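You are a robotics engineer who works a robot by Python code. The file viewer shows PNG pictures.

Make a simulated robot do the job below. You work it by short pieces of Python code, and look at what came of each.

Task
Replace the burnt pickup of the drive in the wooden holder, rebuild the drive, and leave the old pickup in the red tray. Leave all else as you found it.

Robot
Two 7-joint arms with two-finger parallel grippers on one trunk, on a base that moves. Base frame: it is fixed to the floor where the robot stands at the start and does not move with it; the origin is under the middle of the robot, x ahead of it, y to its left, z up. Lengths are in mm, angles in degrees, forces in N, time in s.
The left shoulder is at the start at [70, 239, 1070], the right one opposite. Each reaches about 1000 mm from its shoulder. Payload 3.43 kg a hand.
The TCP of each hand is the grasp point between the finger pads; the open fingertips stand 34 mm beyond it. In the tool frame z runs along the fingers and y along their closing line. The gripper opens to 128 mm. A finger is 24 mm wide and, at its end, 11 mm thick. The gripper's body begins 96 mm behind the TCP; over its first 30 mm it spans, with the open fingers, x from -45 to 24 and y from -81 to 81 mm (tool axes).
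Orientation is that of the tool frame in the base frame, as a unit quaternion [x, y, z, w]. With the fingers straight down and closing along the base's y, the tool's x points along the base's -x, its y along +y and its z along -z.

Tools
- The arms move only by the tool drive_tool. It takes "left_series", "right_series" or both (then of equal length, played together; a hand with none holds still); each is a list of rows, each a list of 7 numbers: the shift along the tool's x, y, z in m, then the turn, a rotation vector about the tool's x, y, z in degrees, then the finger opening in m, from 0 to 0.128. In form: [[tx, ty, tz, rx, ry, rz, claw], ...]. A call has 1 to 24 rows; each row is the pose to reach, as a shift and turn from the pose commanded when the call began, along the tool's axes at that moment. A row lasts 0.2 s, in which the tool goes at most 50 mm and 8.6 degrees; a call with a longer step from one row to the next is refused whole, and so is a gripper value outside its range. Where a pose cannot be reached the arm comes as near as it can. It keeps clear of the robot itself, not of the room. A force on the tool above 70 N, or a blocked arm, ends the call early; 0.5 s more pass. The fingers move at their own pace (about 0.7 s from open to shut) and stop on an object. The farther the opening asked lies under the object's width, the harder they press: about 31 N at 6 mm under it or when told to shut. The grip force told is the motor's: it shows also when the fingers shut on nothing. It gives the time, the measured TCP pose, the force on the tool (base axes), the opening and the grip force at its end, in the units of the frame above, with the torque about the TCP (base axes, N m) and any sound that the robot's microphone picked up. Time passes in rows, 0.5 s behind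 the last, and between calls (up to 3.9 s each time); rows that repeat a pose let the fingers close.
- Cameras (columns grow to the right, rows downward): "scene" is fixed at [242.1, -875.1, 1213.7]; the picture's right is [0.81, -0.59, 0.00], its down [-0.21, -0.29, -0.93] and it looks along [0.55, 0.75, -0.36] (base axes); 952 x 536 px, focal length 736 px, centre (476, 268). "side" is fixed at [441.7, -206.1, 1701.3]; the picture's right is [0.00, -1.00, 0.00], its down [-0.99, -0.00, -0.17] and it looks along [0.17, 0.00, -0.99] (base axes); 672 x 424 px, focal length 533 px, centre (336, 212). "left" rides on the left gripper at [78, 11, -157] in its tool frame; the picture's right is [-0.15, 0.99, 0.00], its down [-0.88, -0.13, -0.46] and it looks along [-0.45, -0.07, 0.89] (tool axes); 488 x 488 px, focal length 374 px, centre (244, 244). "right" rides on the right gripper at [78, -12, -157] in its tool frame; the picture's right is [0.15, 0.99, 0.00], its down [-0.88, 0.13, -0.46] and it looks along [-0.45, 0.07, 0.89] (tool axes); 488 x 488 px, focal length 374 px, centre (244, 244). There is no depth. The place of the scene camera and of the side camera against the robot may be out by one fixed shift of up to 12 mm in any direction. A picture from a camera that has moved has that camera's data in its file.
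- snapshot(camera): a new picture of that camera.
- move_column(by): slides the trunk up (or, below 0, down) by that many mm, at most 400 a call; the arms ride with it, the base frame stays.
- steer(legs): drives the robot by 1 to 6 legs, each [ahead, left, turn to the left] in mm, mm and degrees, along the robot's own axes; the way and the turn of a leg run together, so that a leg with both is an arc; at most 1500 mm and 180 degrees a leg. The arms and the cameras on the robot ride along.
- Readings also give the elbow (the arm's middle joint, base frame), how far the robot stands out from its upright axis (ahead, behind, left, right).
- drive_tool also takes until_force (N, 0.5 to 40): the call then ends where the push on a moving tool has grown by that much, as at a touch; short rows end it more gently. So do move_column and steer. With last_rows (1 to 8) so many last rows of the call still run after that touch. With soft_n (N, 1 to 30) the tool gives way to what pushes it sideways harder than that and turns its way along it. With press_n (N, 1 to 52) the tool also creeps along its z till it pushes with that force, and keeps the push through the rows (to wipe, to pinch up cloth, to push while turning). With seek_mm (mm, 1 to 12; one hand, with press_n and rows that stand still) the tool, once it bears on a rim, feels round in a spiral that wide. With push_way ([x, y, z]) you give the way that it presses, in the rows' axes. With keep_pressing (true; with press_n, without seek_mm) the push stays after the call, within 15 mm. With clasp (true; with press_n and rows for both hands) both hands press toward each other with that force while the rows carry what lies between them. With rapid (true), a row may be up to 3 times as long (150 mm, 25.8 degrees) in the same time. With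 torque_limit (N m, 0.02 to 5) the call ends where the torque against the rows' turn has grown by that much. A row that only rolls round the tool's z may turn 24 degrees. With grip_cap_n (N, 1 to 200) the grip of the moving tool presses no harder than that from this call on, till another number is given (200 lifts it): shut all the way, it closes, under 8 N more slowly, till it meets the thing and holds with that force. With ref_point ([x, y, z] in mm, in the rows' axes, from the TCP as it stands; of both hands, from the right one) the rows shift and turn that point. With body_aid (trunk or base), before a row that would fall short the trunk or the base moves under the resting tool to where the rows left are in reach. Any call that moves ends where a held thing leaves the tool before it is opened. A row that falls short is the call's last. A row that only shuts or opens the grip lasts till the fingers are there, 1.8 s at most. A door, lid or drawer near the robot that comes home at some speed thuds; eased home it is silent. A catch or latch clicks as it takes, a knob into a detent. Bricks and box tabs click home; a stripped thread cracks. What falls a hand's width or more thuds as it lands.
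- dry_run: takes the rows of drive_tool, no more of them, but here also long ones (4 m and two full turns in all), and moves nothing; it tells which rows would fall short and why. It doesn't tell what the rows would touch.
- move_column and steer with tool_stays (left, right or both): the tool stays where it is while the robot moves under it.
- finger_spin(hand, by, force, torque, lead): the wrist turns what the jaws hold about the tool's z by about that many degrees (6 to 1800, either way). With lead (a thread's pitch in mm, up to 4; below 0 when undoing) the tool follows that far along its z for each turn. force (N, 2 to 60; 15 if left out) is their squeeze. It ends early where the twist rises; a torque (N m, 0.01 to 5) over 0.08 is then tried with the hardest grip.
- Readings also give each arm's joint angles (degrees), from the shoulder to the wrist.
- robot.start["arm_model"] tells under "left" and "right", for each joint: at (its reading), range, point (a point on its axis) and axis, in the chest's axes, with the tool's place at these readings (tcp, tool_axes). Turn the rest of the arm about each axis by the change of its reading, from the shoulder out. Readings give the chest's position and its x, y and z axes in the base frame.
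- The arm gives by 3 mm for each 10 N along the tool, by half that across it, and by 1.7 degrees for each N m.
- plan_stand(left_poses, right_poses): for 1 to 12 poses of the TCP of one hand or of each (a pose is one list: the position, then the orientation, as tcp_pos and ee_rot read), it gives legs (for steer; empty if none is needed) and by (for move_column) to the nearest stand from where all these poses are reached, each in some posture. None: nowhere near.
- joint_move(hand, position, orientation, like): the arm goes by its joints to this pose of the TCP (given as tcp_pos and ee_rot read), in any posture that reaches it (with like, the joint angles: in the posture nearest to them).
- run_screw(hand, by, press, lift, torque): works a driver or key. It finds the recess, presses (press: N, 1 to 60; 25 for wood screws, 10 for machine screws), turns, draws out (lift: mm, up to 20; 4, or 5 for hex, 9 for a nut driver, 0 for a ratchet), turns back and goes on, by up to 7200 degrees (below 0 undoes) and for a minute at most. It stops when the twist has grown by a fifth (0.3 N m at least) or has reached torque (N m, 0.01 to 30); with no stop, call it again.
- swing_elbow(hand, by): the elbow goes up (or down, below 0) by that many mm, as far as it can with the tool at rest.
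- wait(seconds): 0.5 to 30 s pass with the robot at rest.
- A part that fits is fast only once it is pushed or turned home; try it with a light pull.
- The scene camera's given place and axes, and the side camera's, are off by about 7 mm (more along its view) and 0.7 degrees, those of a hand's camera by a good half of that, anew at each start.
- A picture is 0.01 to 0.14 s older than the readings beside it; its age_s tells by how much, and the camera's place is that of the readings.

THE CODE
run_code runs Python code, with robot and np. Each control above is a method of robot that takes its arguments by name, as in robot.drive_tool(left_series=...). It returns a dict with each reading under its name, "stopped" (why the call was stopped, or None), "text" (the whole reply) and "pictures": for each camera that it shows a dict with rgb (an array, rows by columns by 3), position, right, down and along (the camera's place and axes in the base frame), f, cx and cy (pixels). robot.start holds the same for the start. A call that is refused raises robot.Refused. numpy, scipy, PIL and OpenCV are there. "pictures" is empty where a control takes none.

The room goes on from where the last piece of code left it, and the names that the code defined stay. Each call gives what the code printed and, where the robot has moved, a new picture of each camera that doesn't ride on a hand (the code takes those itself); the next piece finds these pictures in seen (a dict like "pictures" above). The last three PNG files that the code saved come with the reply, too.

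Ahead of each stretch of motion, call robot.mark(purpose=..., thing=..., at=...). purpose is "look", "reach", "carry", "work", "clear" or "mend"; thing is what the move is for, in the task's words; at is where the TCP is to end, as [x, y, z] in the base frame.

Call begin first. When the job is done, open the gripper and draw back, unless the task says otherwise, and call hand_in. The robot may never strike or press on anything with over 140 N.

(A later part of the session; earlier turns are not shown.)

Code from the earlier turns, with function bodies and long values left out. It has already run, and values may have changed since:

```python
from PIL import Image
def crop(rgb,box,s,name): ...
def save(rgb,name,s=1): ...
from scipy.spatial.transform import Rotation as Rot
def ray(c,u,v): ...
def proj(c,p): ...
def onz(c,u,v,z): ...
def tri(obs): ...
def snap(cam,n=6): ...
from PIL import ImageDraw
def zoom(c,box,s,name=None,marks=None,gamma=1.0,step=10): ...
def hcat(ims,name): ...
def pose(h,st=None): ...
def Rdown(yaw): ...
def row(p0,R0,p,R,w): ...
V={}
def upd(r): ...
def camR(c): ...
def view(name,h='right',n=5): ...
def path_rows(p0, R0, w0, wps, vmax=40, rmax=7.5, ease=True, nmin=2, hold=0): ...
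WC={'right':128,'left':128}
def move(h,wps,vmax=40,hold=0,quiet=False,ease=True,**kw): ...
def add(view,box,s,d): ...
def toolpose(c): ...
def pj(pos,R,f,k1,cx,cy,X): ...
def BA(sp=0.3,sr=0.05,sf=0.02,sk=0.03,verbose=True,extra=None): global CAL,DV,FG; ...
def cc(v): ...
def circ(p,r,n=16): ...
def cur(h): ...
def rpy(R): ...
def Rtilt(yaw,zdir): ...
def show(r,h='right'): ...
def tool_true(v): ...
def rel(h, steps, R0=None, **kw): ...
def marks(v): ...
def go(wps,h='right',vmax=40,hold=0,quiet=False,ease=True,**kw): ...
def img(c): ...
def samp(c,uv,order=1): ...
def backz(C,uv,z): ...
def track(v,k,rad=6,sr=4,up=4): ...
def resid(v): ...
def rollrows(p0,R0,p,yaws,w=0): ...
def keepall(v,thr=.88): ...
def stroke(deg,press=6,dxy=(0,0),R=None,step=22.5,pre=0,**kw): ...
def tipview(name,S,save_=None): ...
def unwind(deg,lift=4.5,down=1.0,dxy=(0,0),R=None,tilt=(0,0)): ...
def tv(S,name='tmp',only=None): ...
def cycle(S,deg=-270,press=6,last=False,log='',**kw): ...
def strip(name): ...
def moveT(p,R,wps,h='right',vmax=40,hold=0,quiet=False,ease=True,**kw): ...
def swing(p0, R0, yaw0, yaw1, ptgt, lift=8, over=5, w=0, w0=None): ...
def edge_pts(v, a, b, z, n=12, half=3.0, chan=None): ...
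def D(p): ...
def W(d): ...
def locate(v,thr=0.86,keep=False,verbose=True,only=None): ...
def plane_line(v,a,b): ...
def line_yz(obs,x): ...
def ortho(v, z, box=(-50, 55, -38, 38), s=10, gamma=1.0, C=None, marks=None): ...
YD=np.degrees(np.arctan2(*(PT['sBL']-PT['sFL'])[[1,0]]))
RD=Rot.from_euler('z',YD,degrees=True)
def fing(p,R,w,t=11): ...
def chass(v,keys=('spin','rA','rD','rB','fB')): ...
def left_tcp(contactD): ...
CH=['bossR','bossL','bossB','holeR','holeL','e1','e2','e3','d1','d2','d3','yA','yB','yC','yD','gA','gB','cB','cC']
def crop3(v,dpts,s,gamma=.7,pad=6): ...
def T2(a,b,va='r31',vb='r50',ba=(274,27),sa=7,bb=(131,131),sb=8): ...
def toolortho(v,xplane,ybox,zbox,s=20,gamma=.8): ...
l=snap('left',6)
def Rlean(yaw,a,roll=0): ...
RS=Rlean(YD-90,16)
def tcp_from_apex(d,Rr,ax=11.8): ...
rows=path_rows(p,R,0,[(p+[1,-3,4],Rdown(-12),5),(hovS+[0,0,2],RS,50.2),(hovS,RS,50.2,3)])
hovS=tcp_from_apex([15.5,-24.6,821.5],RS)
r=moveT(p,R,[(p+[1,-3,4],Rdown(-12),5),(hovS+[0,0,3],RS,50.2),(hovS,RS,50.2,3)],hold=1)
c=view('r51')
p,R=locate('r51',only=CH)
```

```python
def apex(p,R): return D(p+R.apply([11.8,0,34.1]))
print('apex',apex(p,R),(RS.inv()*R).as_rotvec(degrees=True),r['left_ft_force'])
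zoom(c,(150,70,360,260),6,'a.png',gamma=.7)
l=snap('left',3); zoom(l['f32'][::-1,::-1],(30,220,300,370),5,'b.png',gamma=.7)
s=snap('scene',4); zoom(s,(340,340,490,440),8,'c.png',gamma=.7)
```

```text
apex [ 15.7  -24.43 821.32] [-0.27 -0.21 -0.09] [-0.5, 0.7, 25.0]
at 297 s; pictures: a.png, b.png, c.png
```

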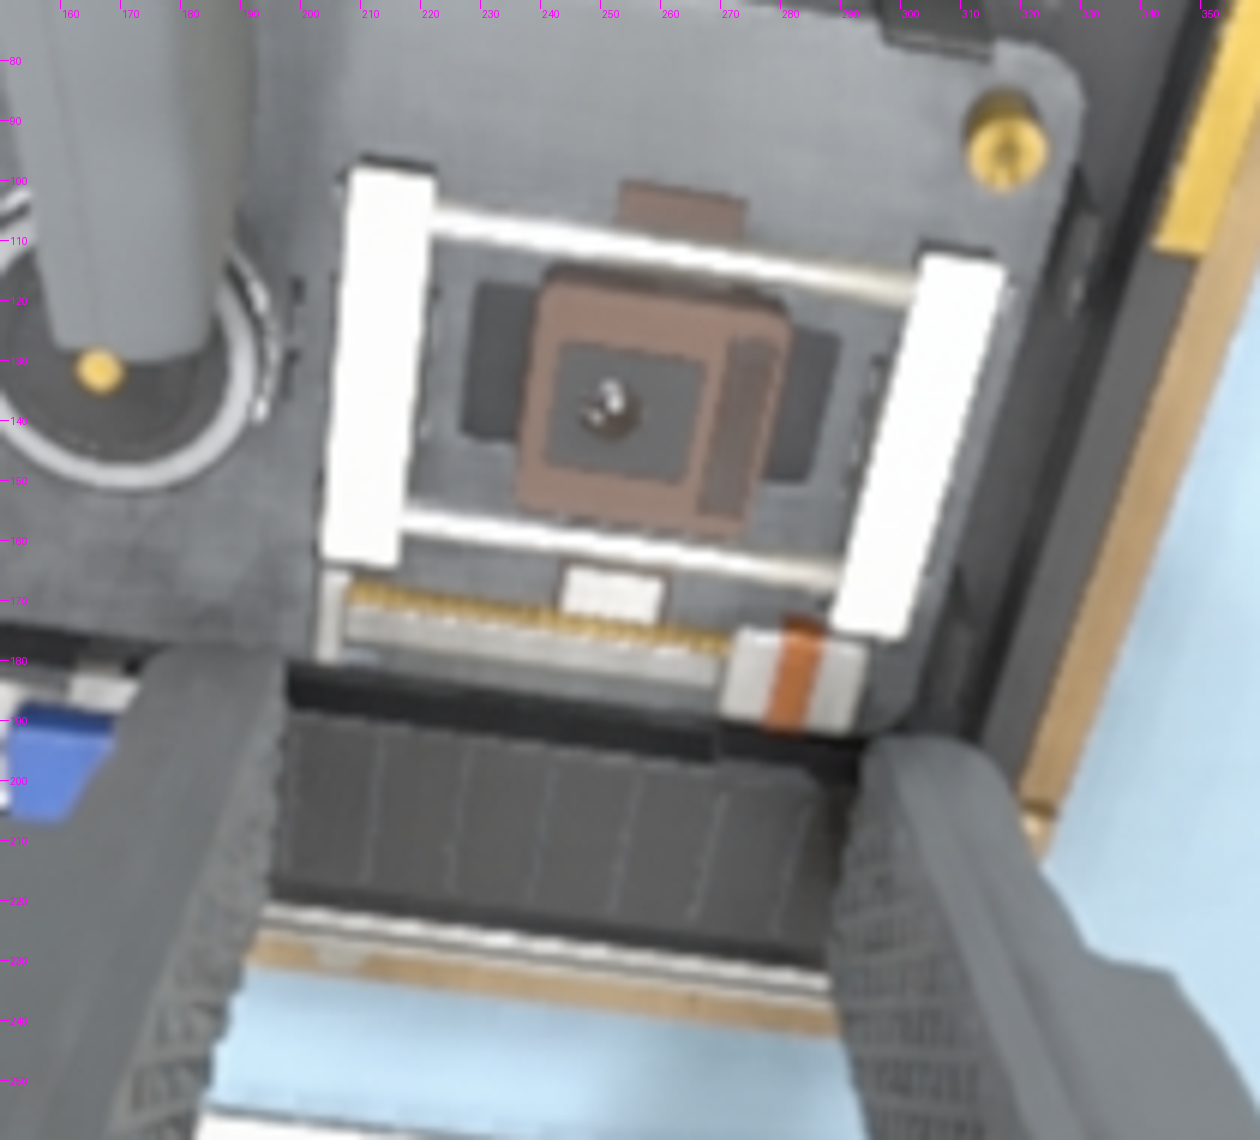

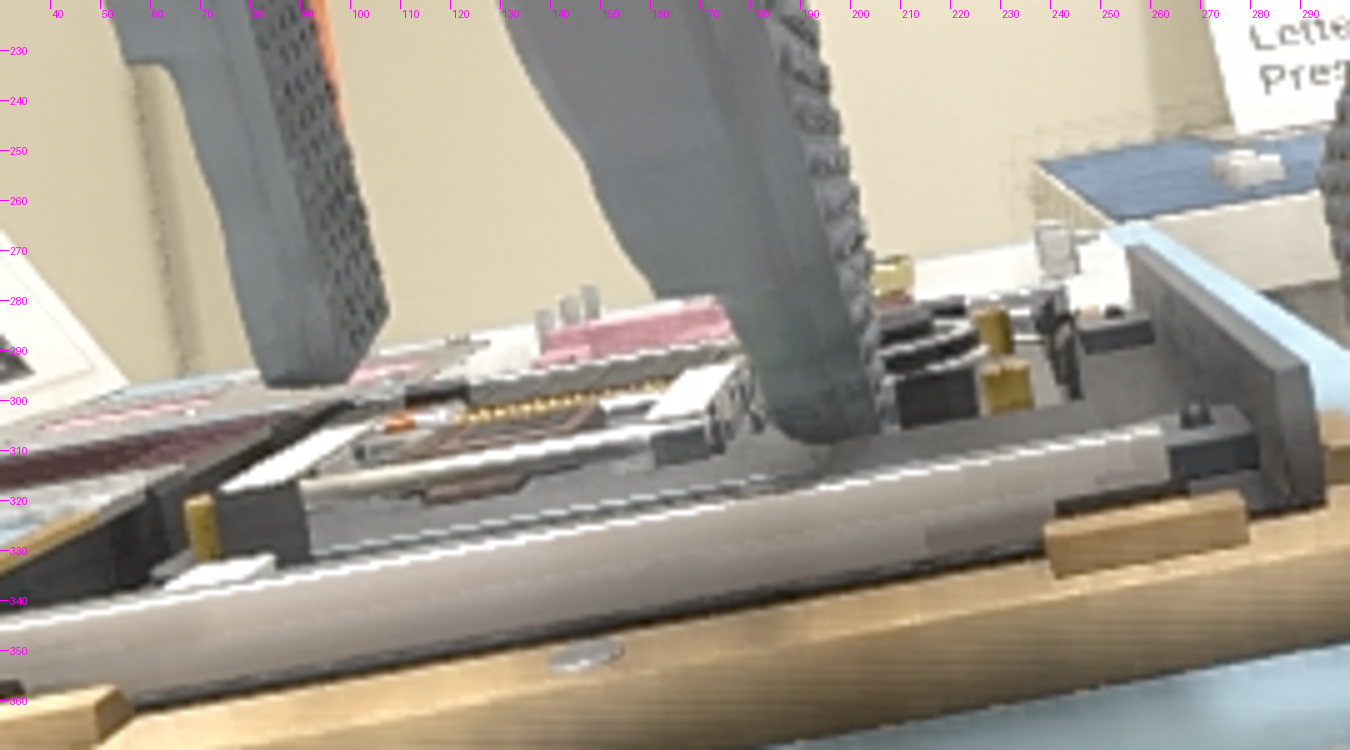

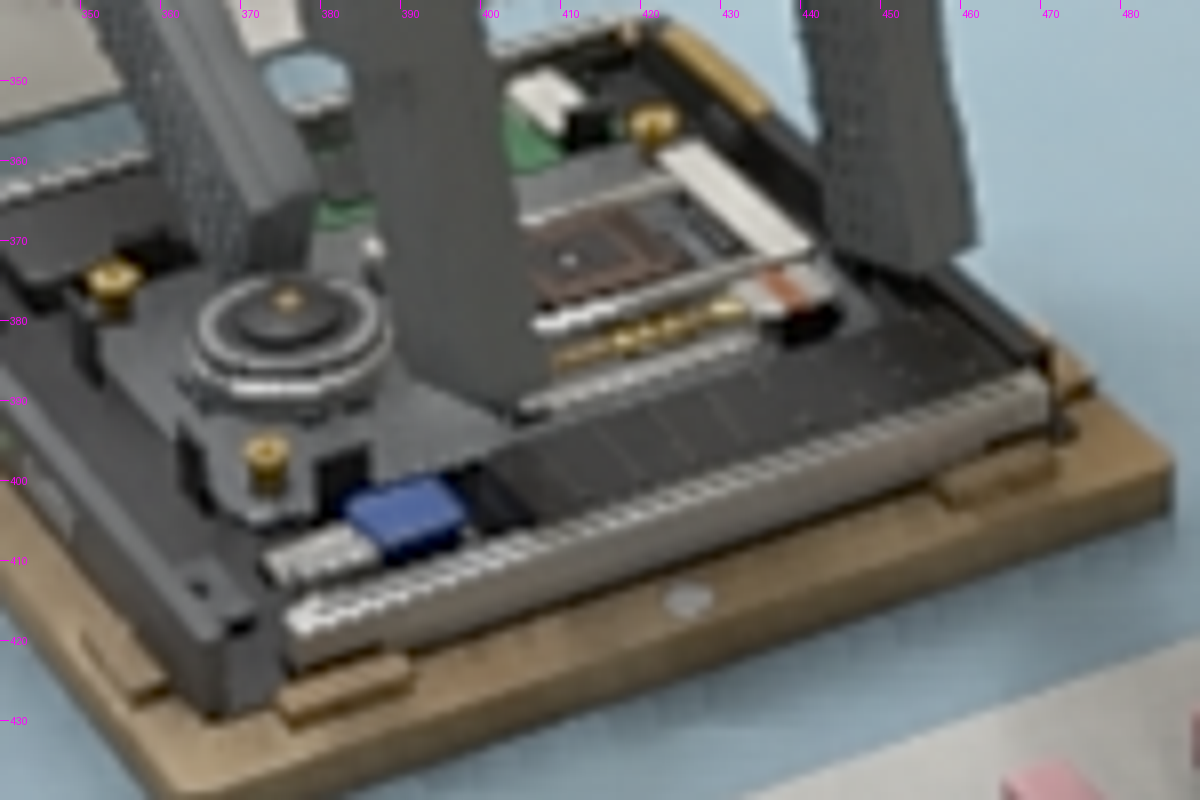

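```python
def T3(n,*obs):
    X,e=tri([(cc(v),b[0]+q[0]/s,b[1]+q[1]/s) for v,b,s,q in obs]); print(n,D(X),e); return X
A=lambda q:('r51',(150,70),6,q); B=lambda q:('r31',(274,27),7,q); Cc=lambda q:('r44',(180,160),8,q)
T3('fb FL',A((350,167)),B((1218,400)),Cc((785,200)))
T3('fb RL',A((437,175)),B((1190,487)),Cc((772,290)))
T3('fb RR',A((398,568)),B((752,420)),Cc((265,215)))
T3('fb FR',A((322,560)),B((780,322)),Cc((275,125)))
T3('rb FL',A((922,253)),B((1003,988)),Cc((668,790)))
T3('rb RL',A((1005,263)),B((978,1063)),Cc((657,862)))
T3('rb RR',A((905,637)),B((583,1000)),Cc((197,803)))
T3('rb FR',A((832,628)),B((602,925)),Cc((205,728)))
T3('lens',A((608,410)),B((890,672)),Cc((485,470)))
T3('pk dark FL',A((557,342)),B((985,617)),Cc((570,410)))
T3('pk dark RL',A((708,360)),B((935,775)),Cc((552,572)))
T3('pk dark RR',A((688,485)),B((797,758)),Cc((395,555)))
T3('pk dark FR',A((542,465)),B((843,597)),Cc((410,395)))
T3('conn RL',A((778,340)),B((945,848)),Cc((568,642)))
T3('conn FR',A((695,512)),B((755,772)),Cc((348,565)))
T3('wing FL',A((622,180)),B((1072,672)),Cc((710,452)))
T3('wing RL',A((748,200)),B((1048,802)),Cc((700,582)))
T3('nut FL',A((565,565)),B((670,618)))
T3('nut RL',A((668,577)),B((643,733)))
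T3('mot FL',A((735,628)),B((597,820)))
T3('mot RL',A((868,645)),B((567,968)))
T3('mot RR',A((855,735)),B((452,955)))
T3('mot FR',A((722,720)),B((488,808)))
T3('rib2 +y',A((382,728)),B((465,378)))
T3('rib2 -y',A((365,895)),B((260,340)))
T3('rib5 +y',A((645,765)),B((385,713)))
T3('rib5 -y',A((612,908)),B((192,680)))
T3('slot FL',A((477,282)),B((1005,515)),Cc((608,283)))
T3('slot RL',A((840,335)),B((878,900)),Cc((545,675)))
pt=tcp_from_apex([15.7,-24.43,813.4],R)
mk=[proj(cc('r51'),q) for q in fing(p,R,50.4)]+[proj(cc('r51'),q+[0,0,-5]) for q in fing(p,R,50.4)]
zoom(c,(185,155,335,215),10,'a.png',marks=mk,gamma=.6)
```

```text
fb FL [ -7.72  16.42 817.19] [array([0.4, 0.2]), array([ 0.1, -0.2]), array([ 0.2, -0.1])]
fb RL [ -1.51  16.74 817.  ] [array([-0.3,  0.1]), array([-0.2,  0.4]), array([ 0.2, -0.1])]
fb RR [ -1.56 -16.75 817.51] [array([-0.4, -0.3]), array([-0.2, -0.2]), array([-0. ,  0.7])]
fb FR [ -7.94 -16.8  817.94] [array([-0.3, -0.2]), array([-0.1,  0.1]), array([-0.1,  0.3])]
rb FL [ 36.13  16.31 817.15] [array([0.5, 0.6]), array([0.1, 0.1]), array([ 0.3, -0.6])]
rb RL [ 42.41  16.52 816.96] [array([0.1, 0.3]), array([-0. ,  0.1]), array([ 0.2, -0.3])]
rb RR [ 42.23 -16.77 817.44] [array([-0.8, -0.1]), array([-0.3,  0.7]), array([0.2, 0. ])]
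rb FR [ 36.04 -16.89 817.44] [array([-0.4, -0. ]), array([-0.1,  0.5]), array([ 0.1, -0.1])]
lens [ 14.17  -0.28 816.4 ] [array([-0. , -0.1]), array([0.2, 0.1]), array([-0.2, -0.1])]
pk dark FL [  9.16   4.99 816.76] [array([-0.3, -0.1]), array([-0.3, -0.2]), array([0.2, 0.4])]
pk dark RL [ 21.08   5.41 816.75] [array([-0.5, -0.3]), array([-0.1,  0.3]), array([-0.1,  0.2])]
pk dark RR [ 21.37  -5.52 816.85] [array([-0.6, -0.4]), array([-0. ,  0.3]), array([-0.3,  0.3])]
pk dark FR [  9.45  -5.85 816.72] [array([-0.2, -0. ]), array([-0.1,  0.1]), array([0.1, 0.1])]
conn RL [ 26.25   7.74 816.82] [array([-0.5,  0.1]), array([-0.6,  0.1]), array([0.6, 0.4])]
conn FR [ 22.72  -8.35 816.37] [array([-0.1,  0. ]), array([-0.2, -0.1]), array([0.2, 0.2])]
wing FL [ 12.75  15.82 810.81] [array([0.1, 0.6]), array([-0.4,  0.2]), array([ 0.7, -0.3])]
wing RL [ 22.28  16.59 812.5 ] [array([-0.4,  0.2]), array([-0.5,  0.1]), array([0.5, 0.3])]
nut FL [ 12.95 -16.96 813.13] [array([0.2, 0. ]), array([ 0. , -0.2])]
nut RL [ 21.73 -16.58 813.32] [array([-0.3, -0.1]), array([-0.1,  0.3])]
mot FL [ 28.19 -19.11 815.96] [array([-0.1, -0. ]), array([-0. ,  0.1])]
mot RL [ 39.74 -18.45 816.77] [array([-0.2, -0.1]), array([-0. ,  0.2])]
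mot RR [ 40.39 -27.78 816.82] [array([-0.8, -0.2]), array([-0.2,  0.8])]
mot FR [ 28.53 -28.05 816.98] [array([-0.4, -0.1]), array([-0.1,  0.4])]
rib2 +y [ -1.28 -36.76 812.93] [array([0.4, 0.1]), array([ 0.1, -0.4])]
rib2 -y [ -1.42 -53.03 817.54] [array([-0.1, -0. ]), array([-0. ,  0.2])]
rib5 +y [ 23.1  -36.76 813.14] [array([-0.1, -0. ]), array([-0. ,  0.1])]
rib5 -y [ 22.49 -52.48 815.34] [array([-0., -0.]), array([-0.,  0.])]
slot FL [  2.17   6.48 811.04] [array([-0.5, -0.4]), array([-0.2, -0.4]), array([-0.1,  0.8])]
slot RL [ 31.84   6.62 811.32] [array([-0.4, -0.3]), array([-0.1,  0. ]), array([-0.1,  0.3])]
at 297 s; pictures: a.png
```

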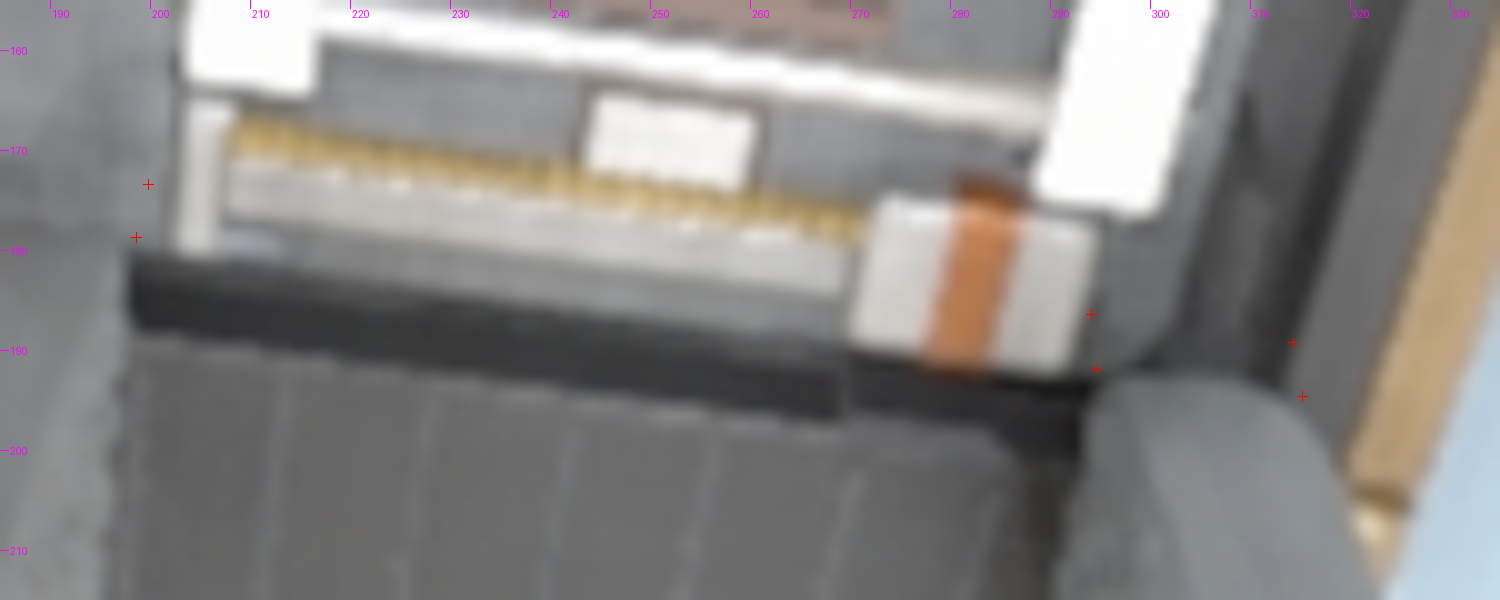

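```python
d=RD.apply([-0.15,-0.15,0])
r=rel('right',[(d+[0,0,z],50.2) for z in (-2,-3.5,-4.5,-5.5,-6.5,-7.5,-8.3,-9)],R0=R,until_force=2.5)
c=view('r52'); p,R=locate('r52',only=CH); chass('r52'); print('apex',apex(p,R))
l=snap('left',3)
zoom(c,(165,150,335,215),9,'a.png',gamma=.6); zoom(l['f32'][::-1,::-1],(50,260,200,340),9,'b.png',gamma=.7)
```

```text
t 298.0 pos [ 585.02 -296.51  852.39] rpy [  0.35 -16.02 -94.77] F [-0.6, 0.5, 1.9] T [0.04, -0.02, -0.01] w 50.3 gf 0.1 stopped stopped in row 5 (right hand): the force on the tool changed by as much as was asked; the commanded pose now lies on the row's line, as far along as the tool got
    ["right joints allow a turn about the tool's z of: [190.0, -140.0]", "stopped in row 5 (right hand): the force on the tool changed by as much as was asked; the commanded pose now lies on the row's line, as far along as the tool got"]
r52 n 12 med 0.44 dv [ 0.22  0.99  0.03 -0.04  0.04  0.04] TCP [ 585.24 -295.62  852.5 ] D [ 17.  -27.3 852.5] rpy [  0.32 -16.06 -94.72] out ['yA', 'cC']
   chassis: rA [ 0.53 -0.99] rD [ 0.16 -0.87] fB [0.1  1.25]
apex [ 17.19 -25.4  816.47]
at 298 s; pictures: scene, side, a.png, b.png
```

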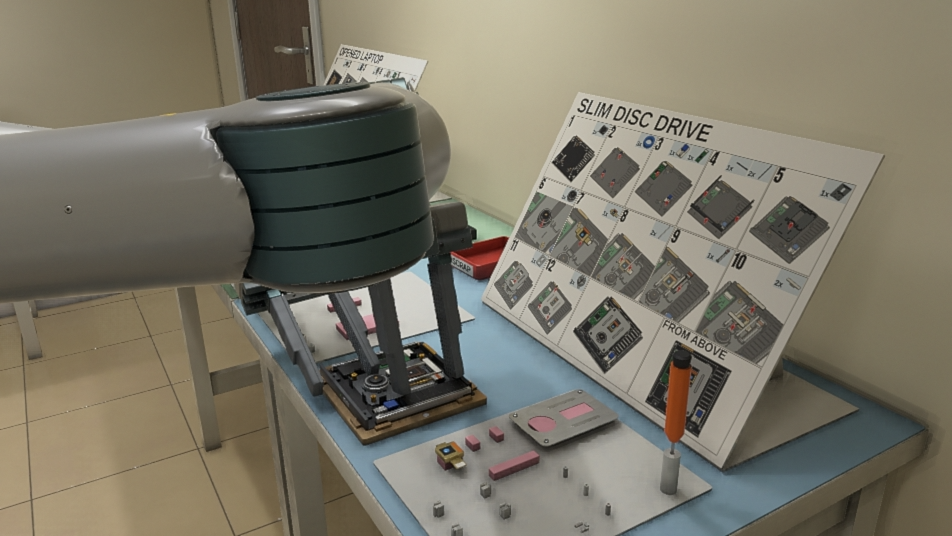

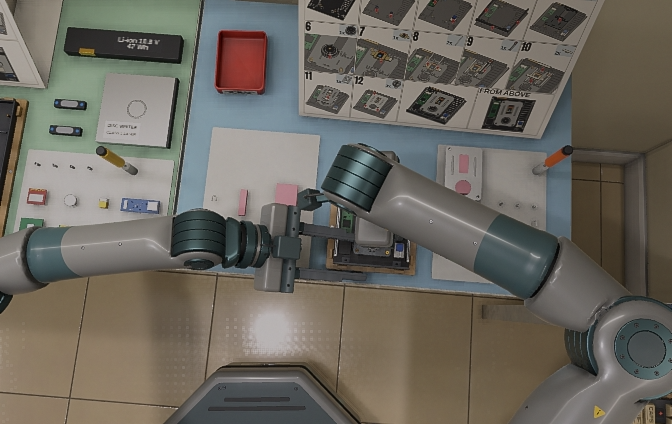

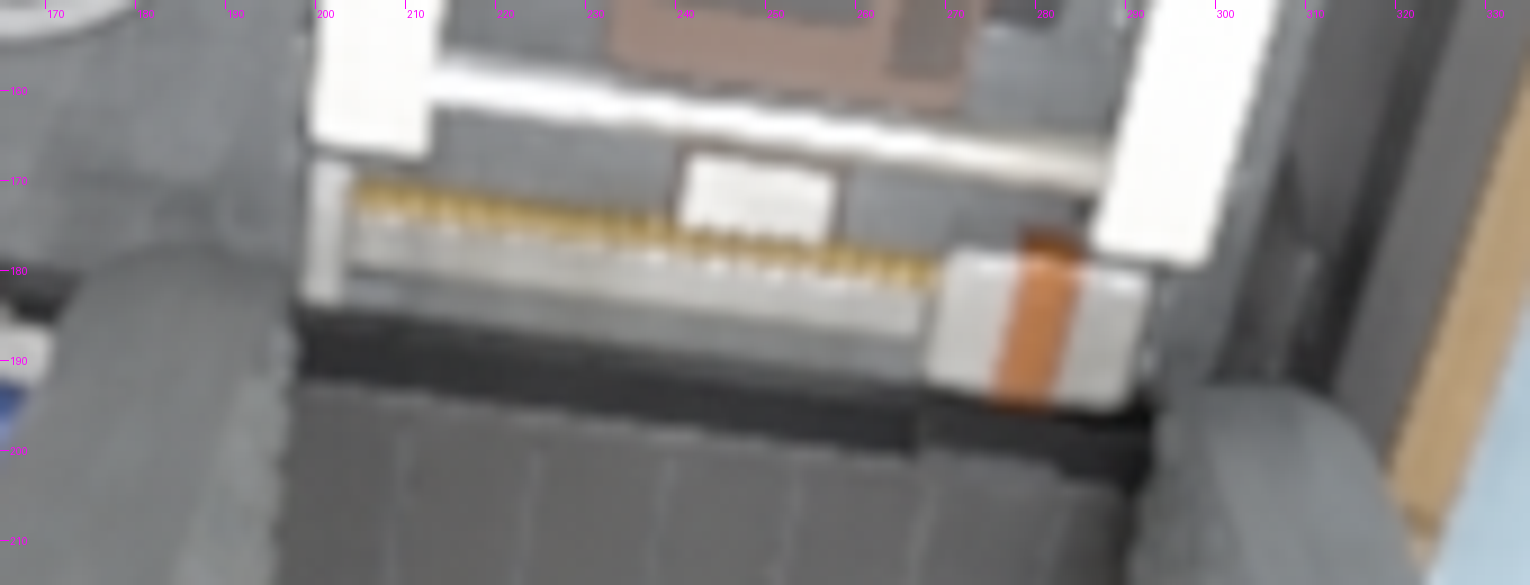

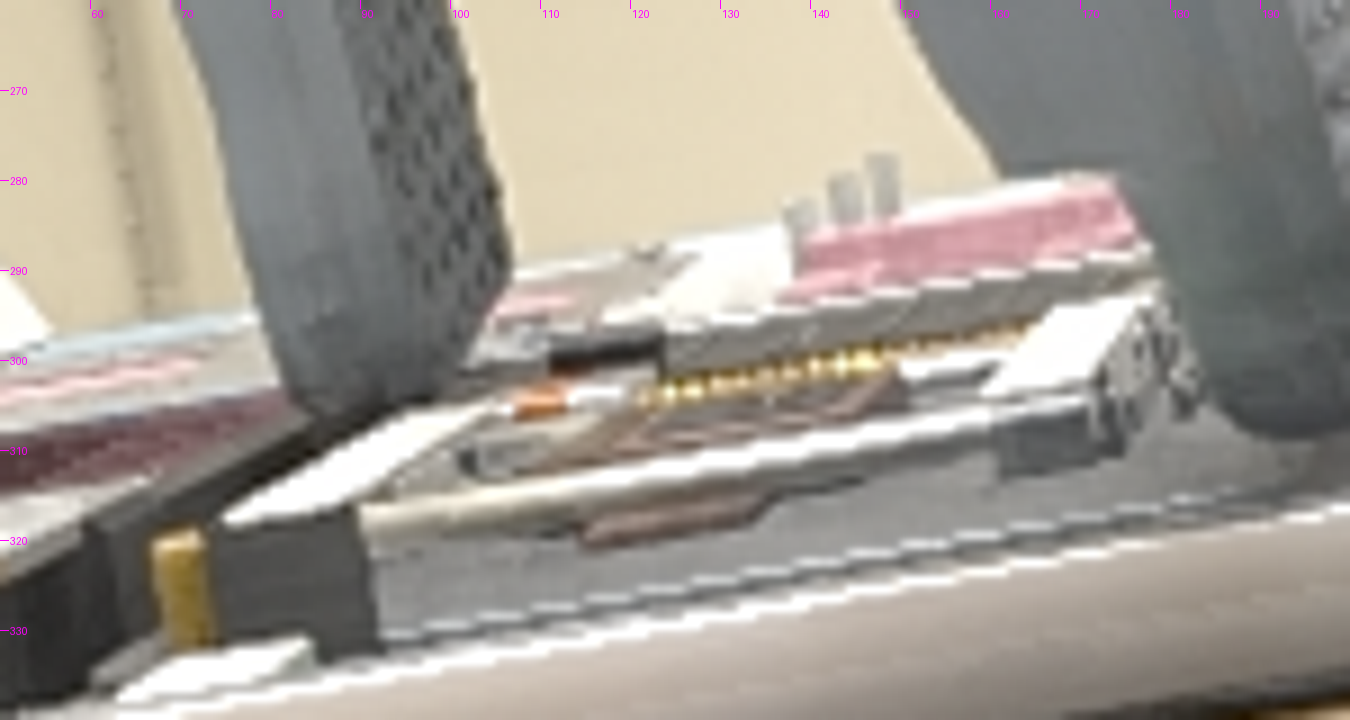

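```python
d=RD.apply([-1.6,0.6,0])
r=rel('right',[(d*.5,50.2),(d+[0,0,-.2],50.2),(d+[0,0,-.6],50.2),(d+[0,0,-.6],50.2)],R0=R)
c=view('r53'); p,R=locate('r53',only=CH); chass('r53'); print('apex',apex(p,R))
l=snap('left',3)
zoom(c,(165,150,335,215),9,'a.png',gamma=.6); zoom(l['f32'][::-1,::-1],(50,260,200,340),9,'b.png',gamma=.7)
```

```text
t 298.9 pos [ 582.51 -296.58  853.52] rpy [  0.23 -16.19 -94.84] F [-0.1, -0.2, 0.3] T [-0.01, 0.04, -0.01] w 50.4 gf 0.2 stopped None
    ["right joints allow a turn about the tool's z of: [190.0, -140.0]"]
r53 n 12 med 0.42 dv [ 1.5   1.71 -0.4  -0.02  0.02  0.1 ] TCP [ 584.18 -294.9   853.15] D [ 15.89 -26.68 853.15] rpy [  0.22 -16.2  -94.73] out ['d1', 'yA', 'cC']
   chassis: spin [-0.12  0.42] rA [ 0.49 -0.79] fB [0.27 1.26]
apex [ 16.02 -24.86 817.11]
at 299 s; pictures: scene, side, a.png, b.png
```

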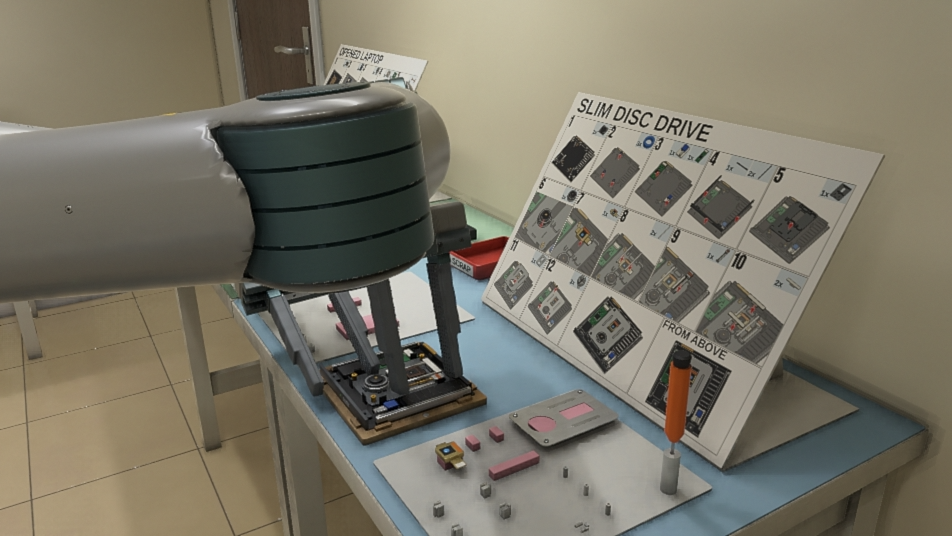

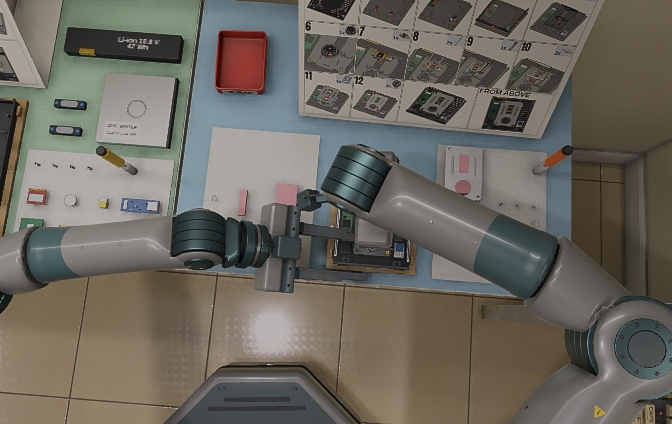

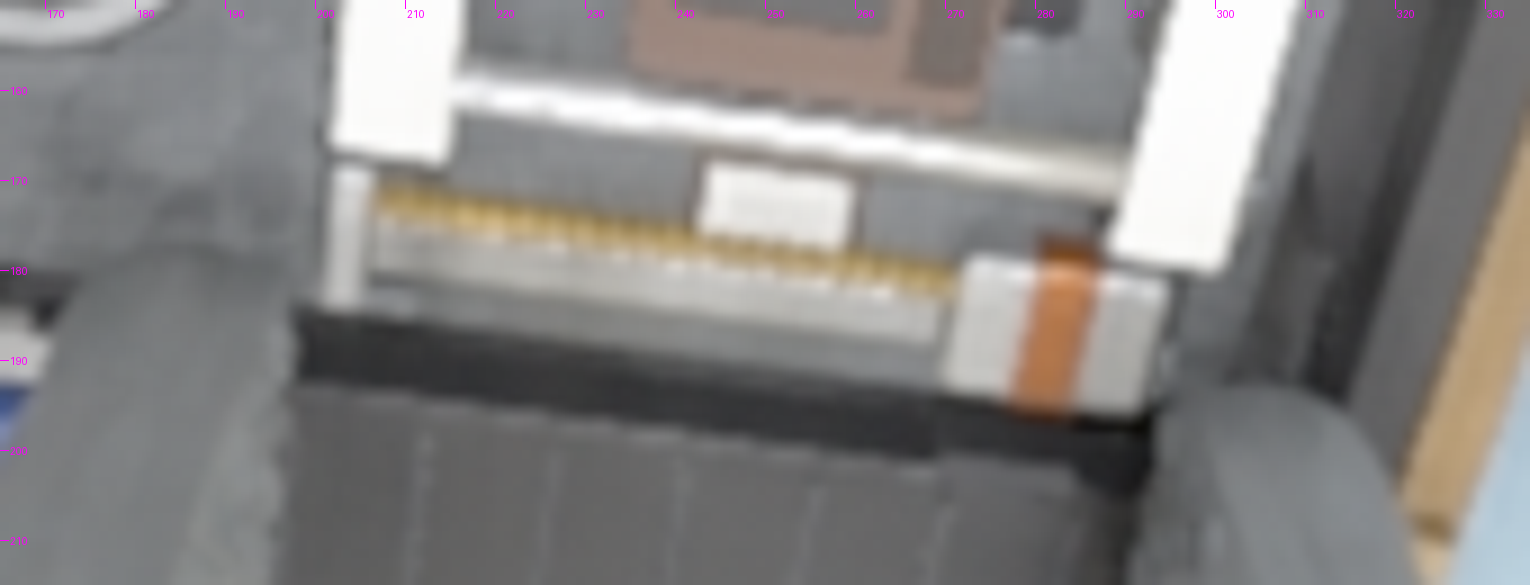

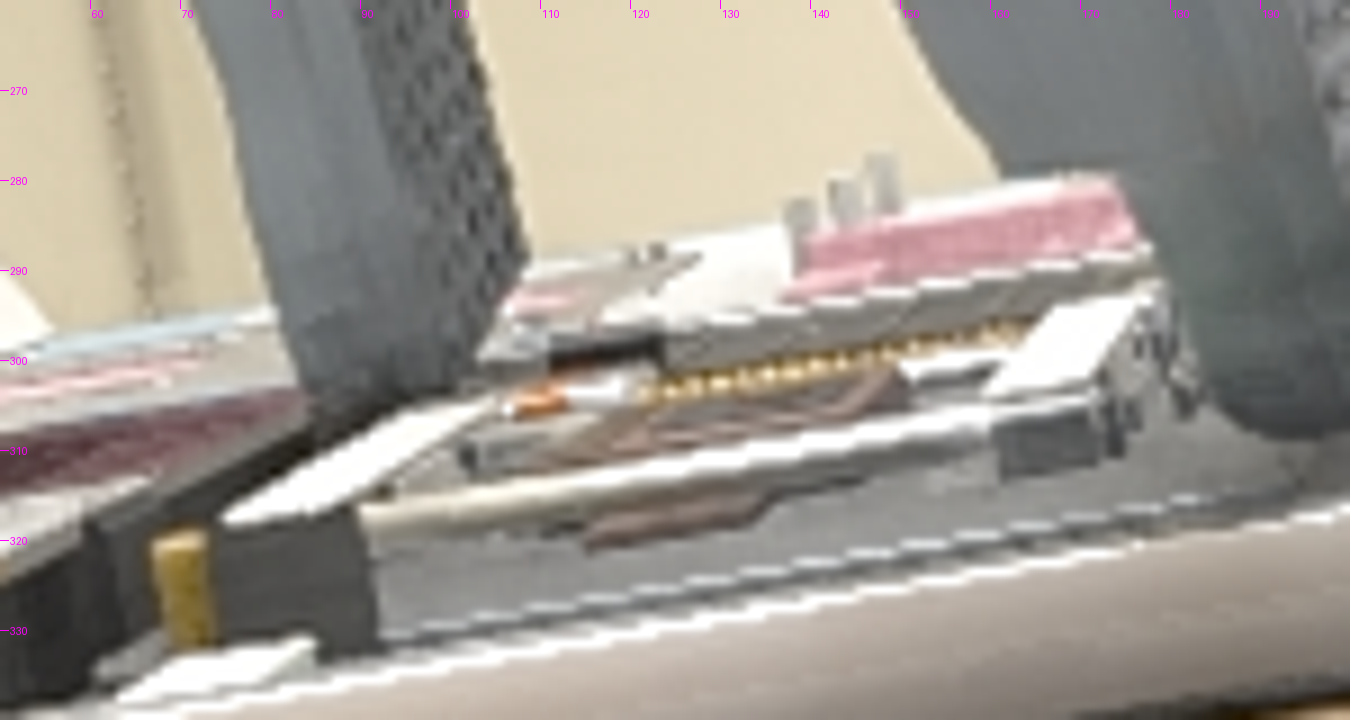

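```python
def creep(R,f,w,n=4,tilt=(0,0),h='right',**kw):
    wy=R.inv().apply(RD.apply([tilt[0],tilt[1],-1.0])); wy/=np.linalg.norm(wy)
    r=upd(robot.drive_tool(**{h+'_series':[[0,0,0,0,0,0,w/1000]]*n},press_n=f,push_way=list(wy),**kw)); WC[h]=w; show(r,h); return r
r=creep(R,3,50.2,n=4,tilt=(-0.15,0))
c=view('r54'); p,R=locate('r54',only=CH); chass('r54'); print('apex',apex(p,R))
l=snap('left',3)
zoom(c,(165,150,335,215),9,'a.png',gamma=.6); zoom(l['f32'][::-1,::-1],(50,260,200,340),9,'b.png',gamma=.7)
```

```text
t 299.8 pos [ 583.9  -296.38  851.38] rpy [  0.62 -15.93 -94.85] F [-0.4, 1.6, 2.7] T [0.08, -0.09, 0.05] w 50.4 gf 0.0 stopped None
    ["right joints allow a turn about the tool's z of: [190.0, -140.0]"]
r54 n 11 med 0.45 dv [-0.05  1.37  1.05 -0.04  0.04  0.12] TCP [ 584.01 -295.09  852.51] D [ 15.73 -26.87 852.51] rpy [  0.58 -15.98 -94.72] out ['d1', 'yA', 'cC']
   chassis: rA [ 0.41 -0.87] fB [0.16 1.3 ]
apex [ 16.08 -24.92 816.48]
at 300 s; pictures: scene, side, a.png, b.png
```

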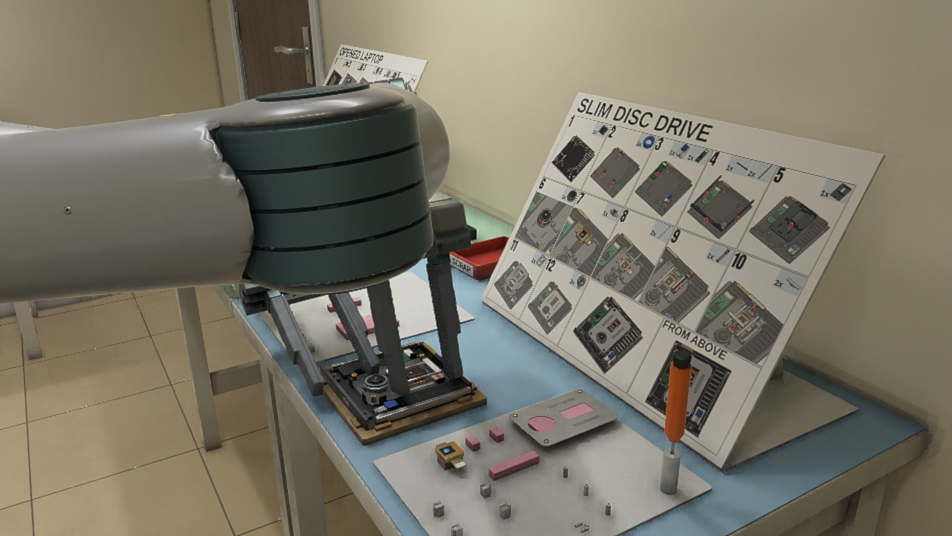

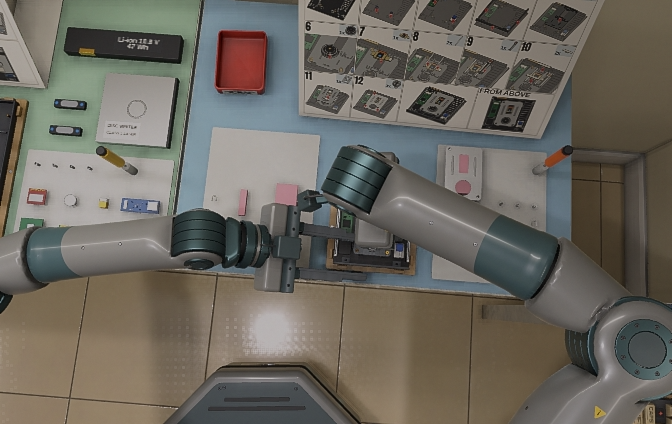

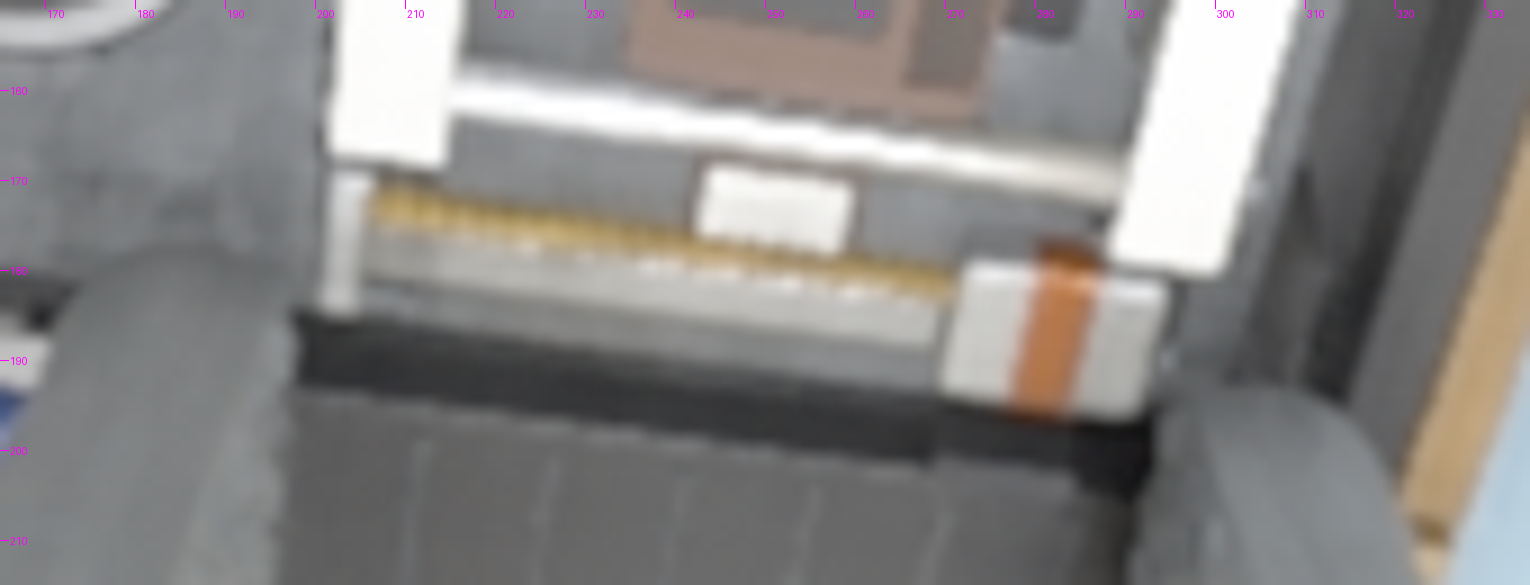

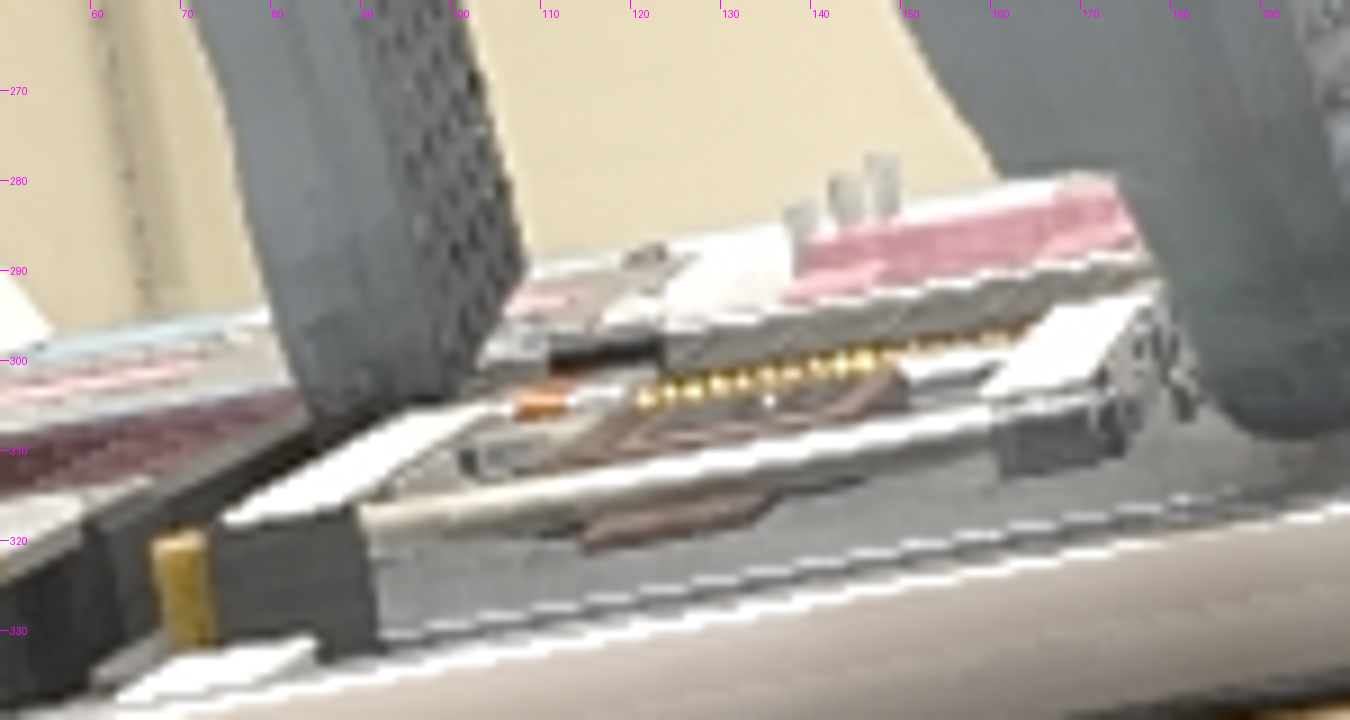

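```python
r=creep(R,3,48.8,n=7)
c=view('r55'); p,R=locate('r55',only=CH); chass('r55'); print('apex',apex(p,R))
l=snap('left',3)
zoom(c,(165,150,335,215),9,'a.png',gamma=.6); zoom(l['f32'][::-1,::-1],(50,260,200,340),9,'b.png',gamma=.7)
```

```text
t 301.4 pos [ 584.23 -295.72  850.96] rpy [  0.18 -16.12 -95.2 ] F [-1.3, -1.2, 4.1] T [-0.02, -0.04, -0.04] w 49.3 gf 0.2 stopped None
    ["right joints allow a turn about the tool's z of: [190.0, -140.0]"]
r55 n 11 med 0.46 dv [-0.45  0.32 -0.62 -0.01  0.03  0.03] TCP [ 583.76 -295.43  850.37] D [ 15.52 -27.24 850.37] rpy [  0.15 -16.13 -95.16] out ['yA', 'cC']
   chassis: spin [-0.08  0.54] rA [ 0.56 -0.94] fB [0.3  1.36]
apex [ 15.62 -25.38 814.33]
at 301 s; pictures: scene, side, a.png, b.png
```

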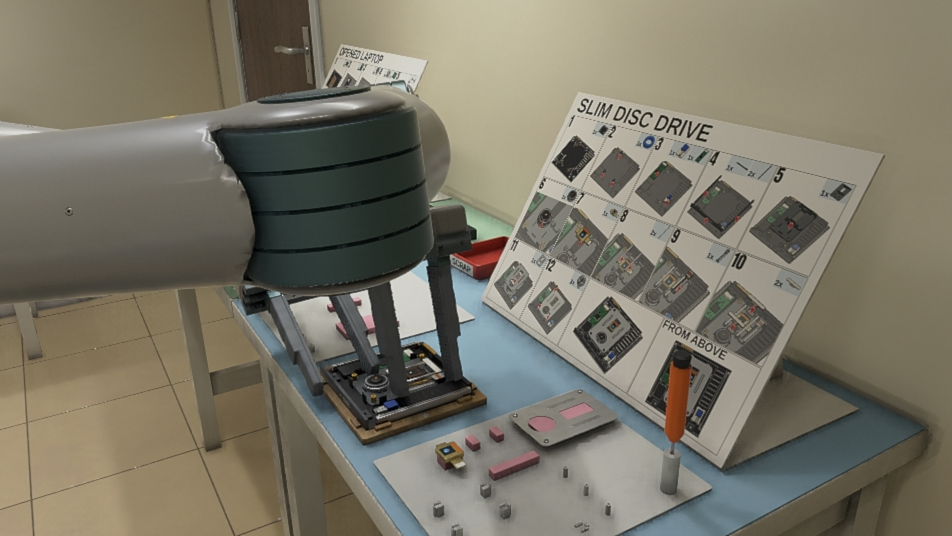

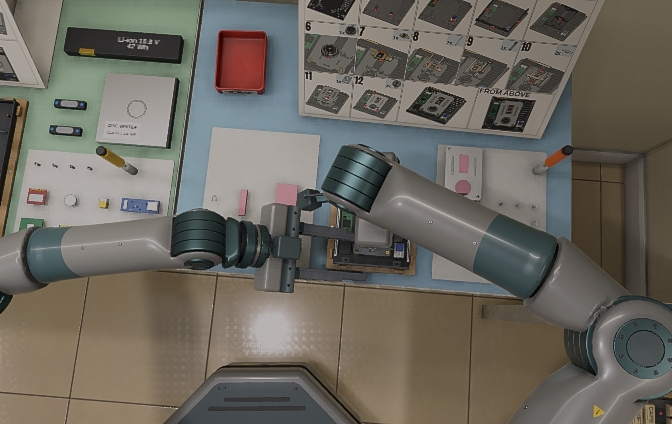

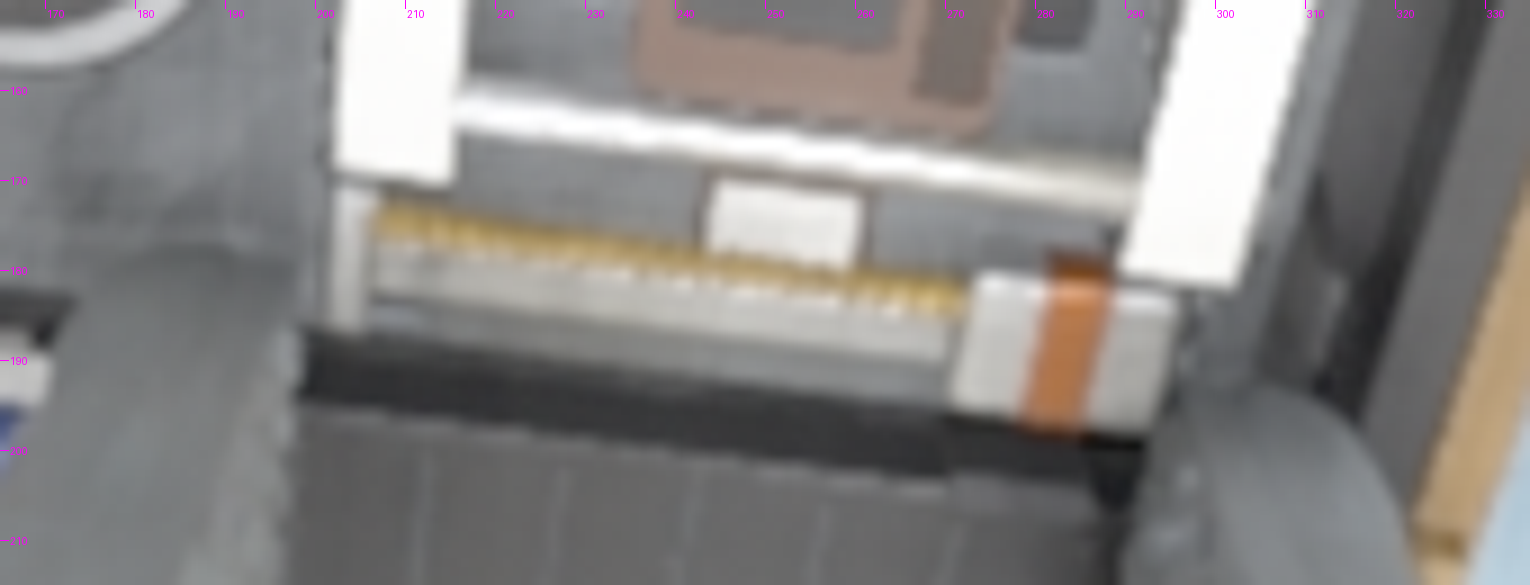

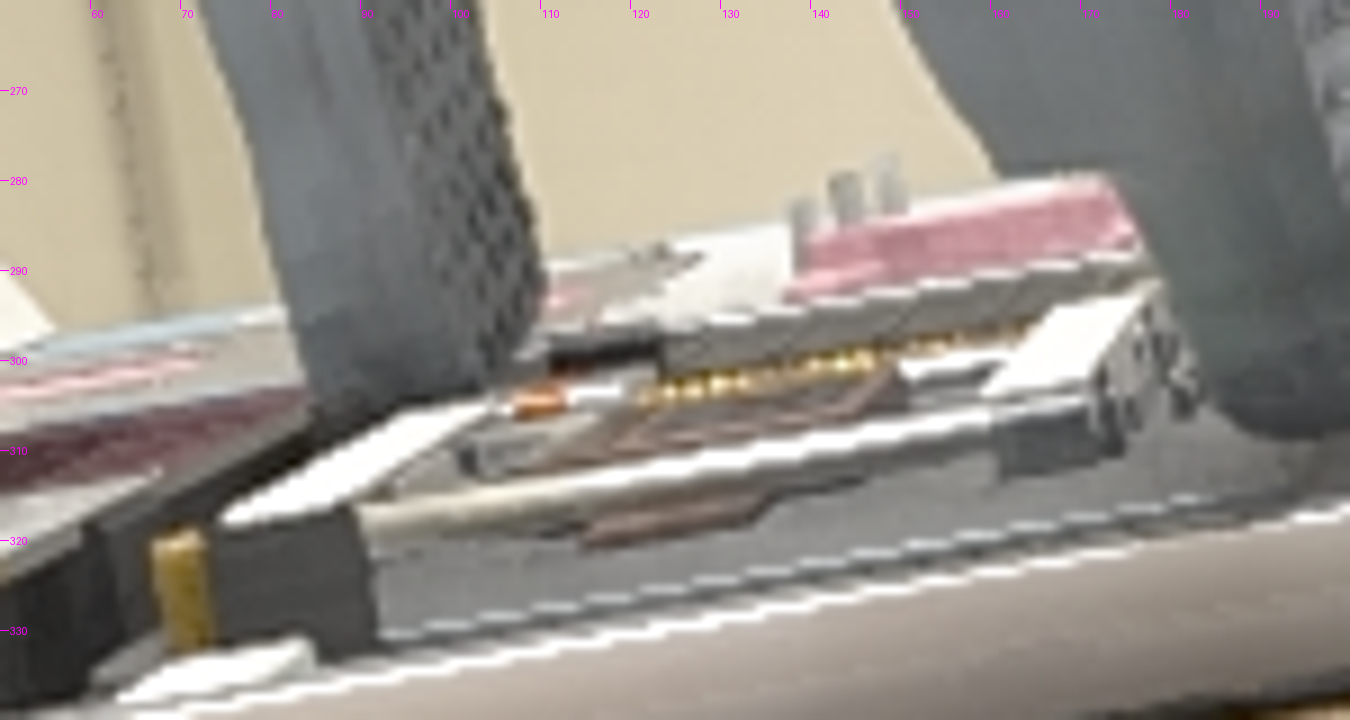

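```python
r=rel('right',[([0,0,0],0)]*5,R0=R,grip_cap_n=16)
print(r.get('right_mean force'))
c=view('sl_seat'); p,R=locate('sl_seat',only=CH); chass('sl_seat'); print('apex',apex(p,R))
```

```text
t 302.8 pos [ 583.76 -297.05  850.67] rpy [  0.22 -16.26 -94.89] F [1.4, -1.6, 3.9] T [-0.01, 0.04, 0.02] w 47.2 gf 14.8 stopped None
    ["right joints allow a turn about the tool's z of: [190.0, -140.0]", 'heard: pop']
[-0.04, -0.74, 3.65]
sl_seat n 11 med 0.49 dv [ 0.16  1.79 -0.1  -0.01  0.02  0.16] TCP [ 584.22 -295.27  850.58] D [ 15.96 -27.04 850.58] rpy [  0.2  -16.27 -94.72] out ['yA', 'cC']
   chassis: rA [ 0.59 -1.03] fB [0.19 1.28]
apex [ 16.07 -25.26 814.54]
at 303 s; pictures: scene, side
```

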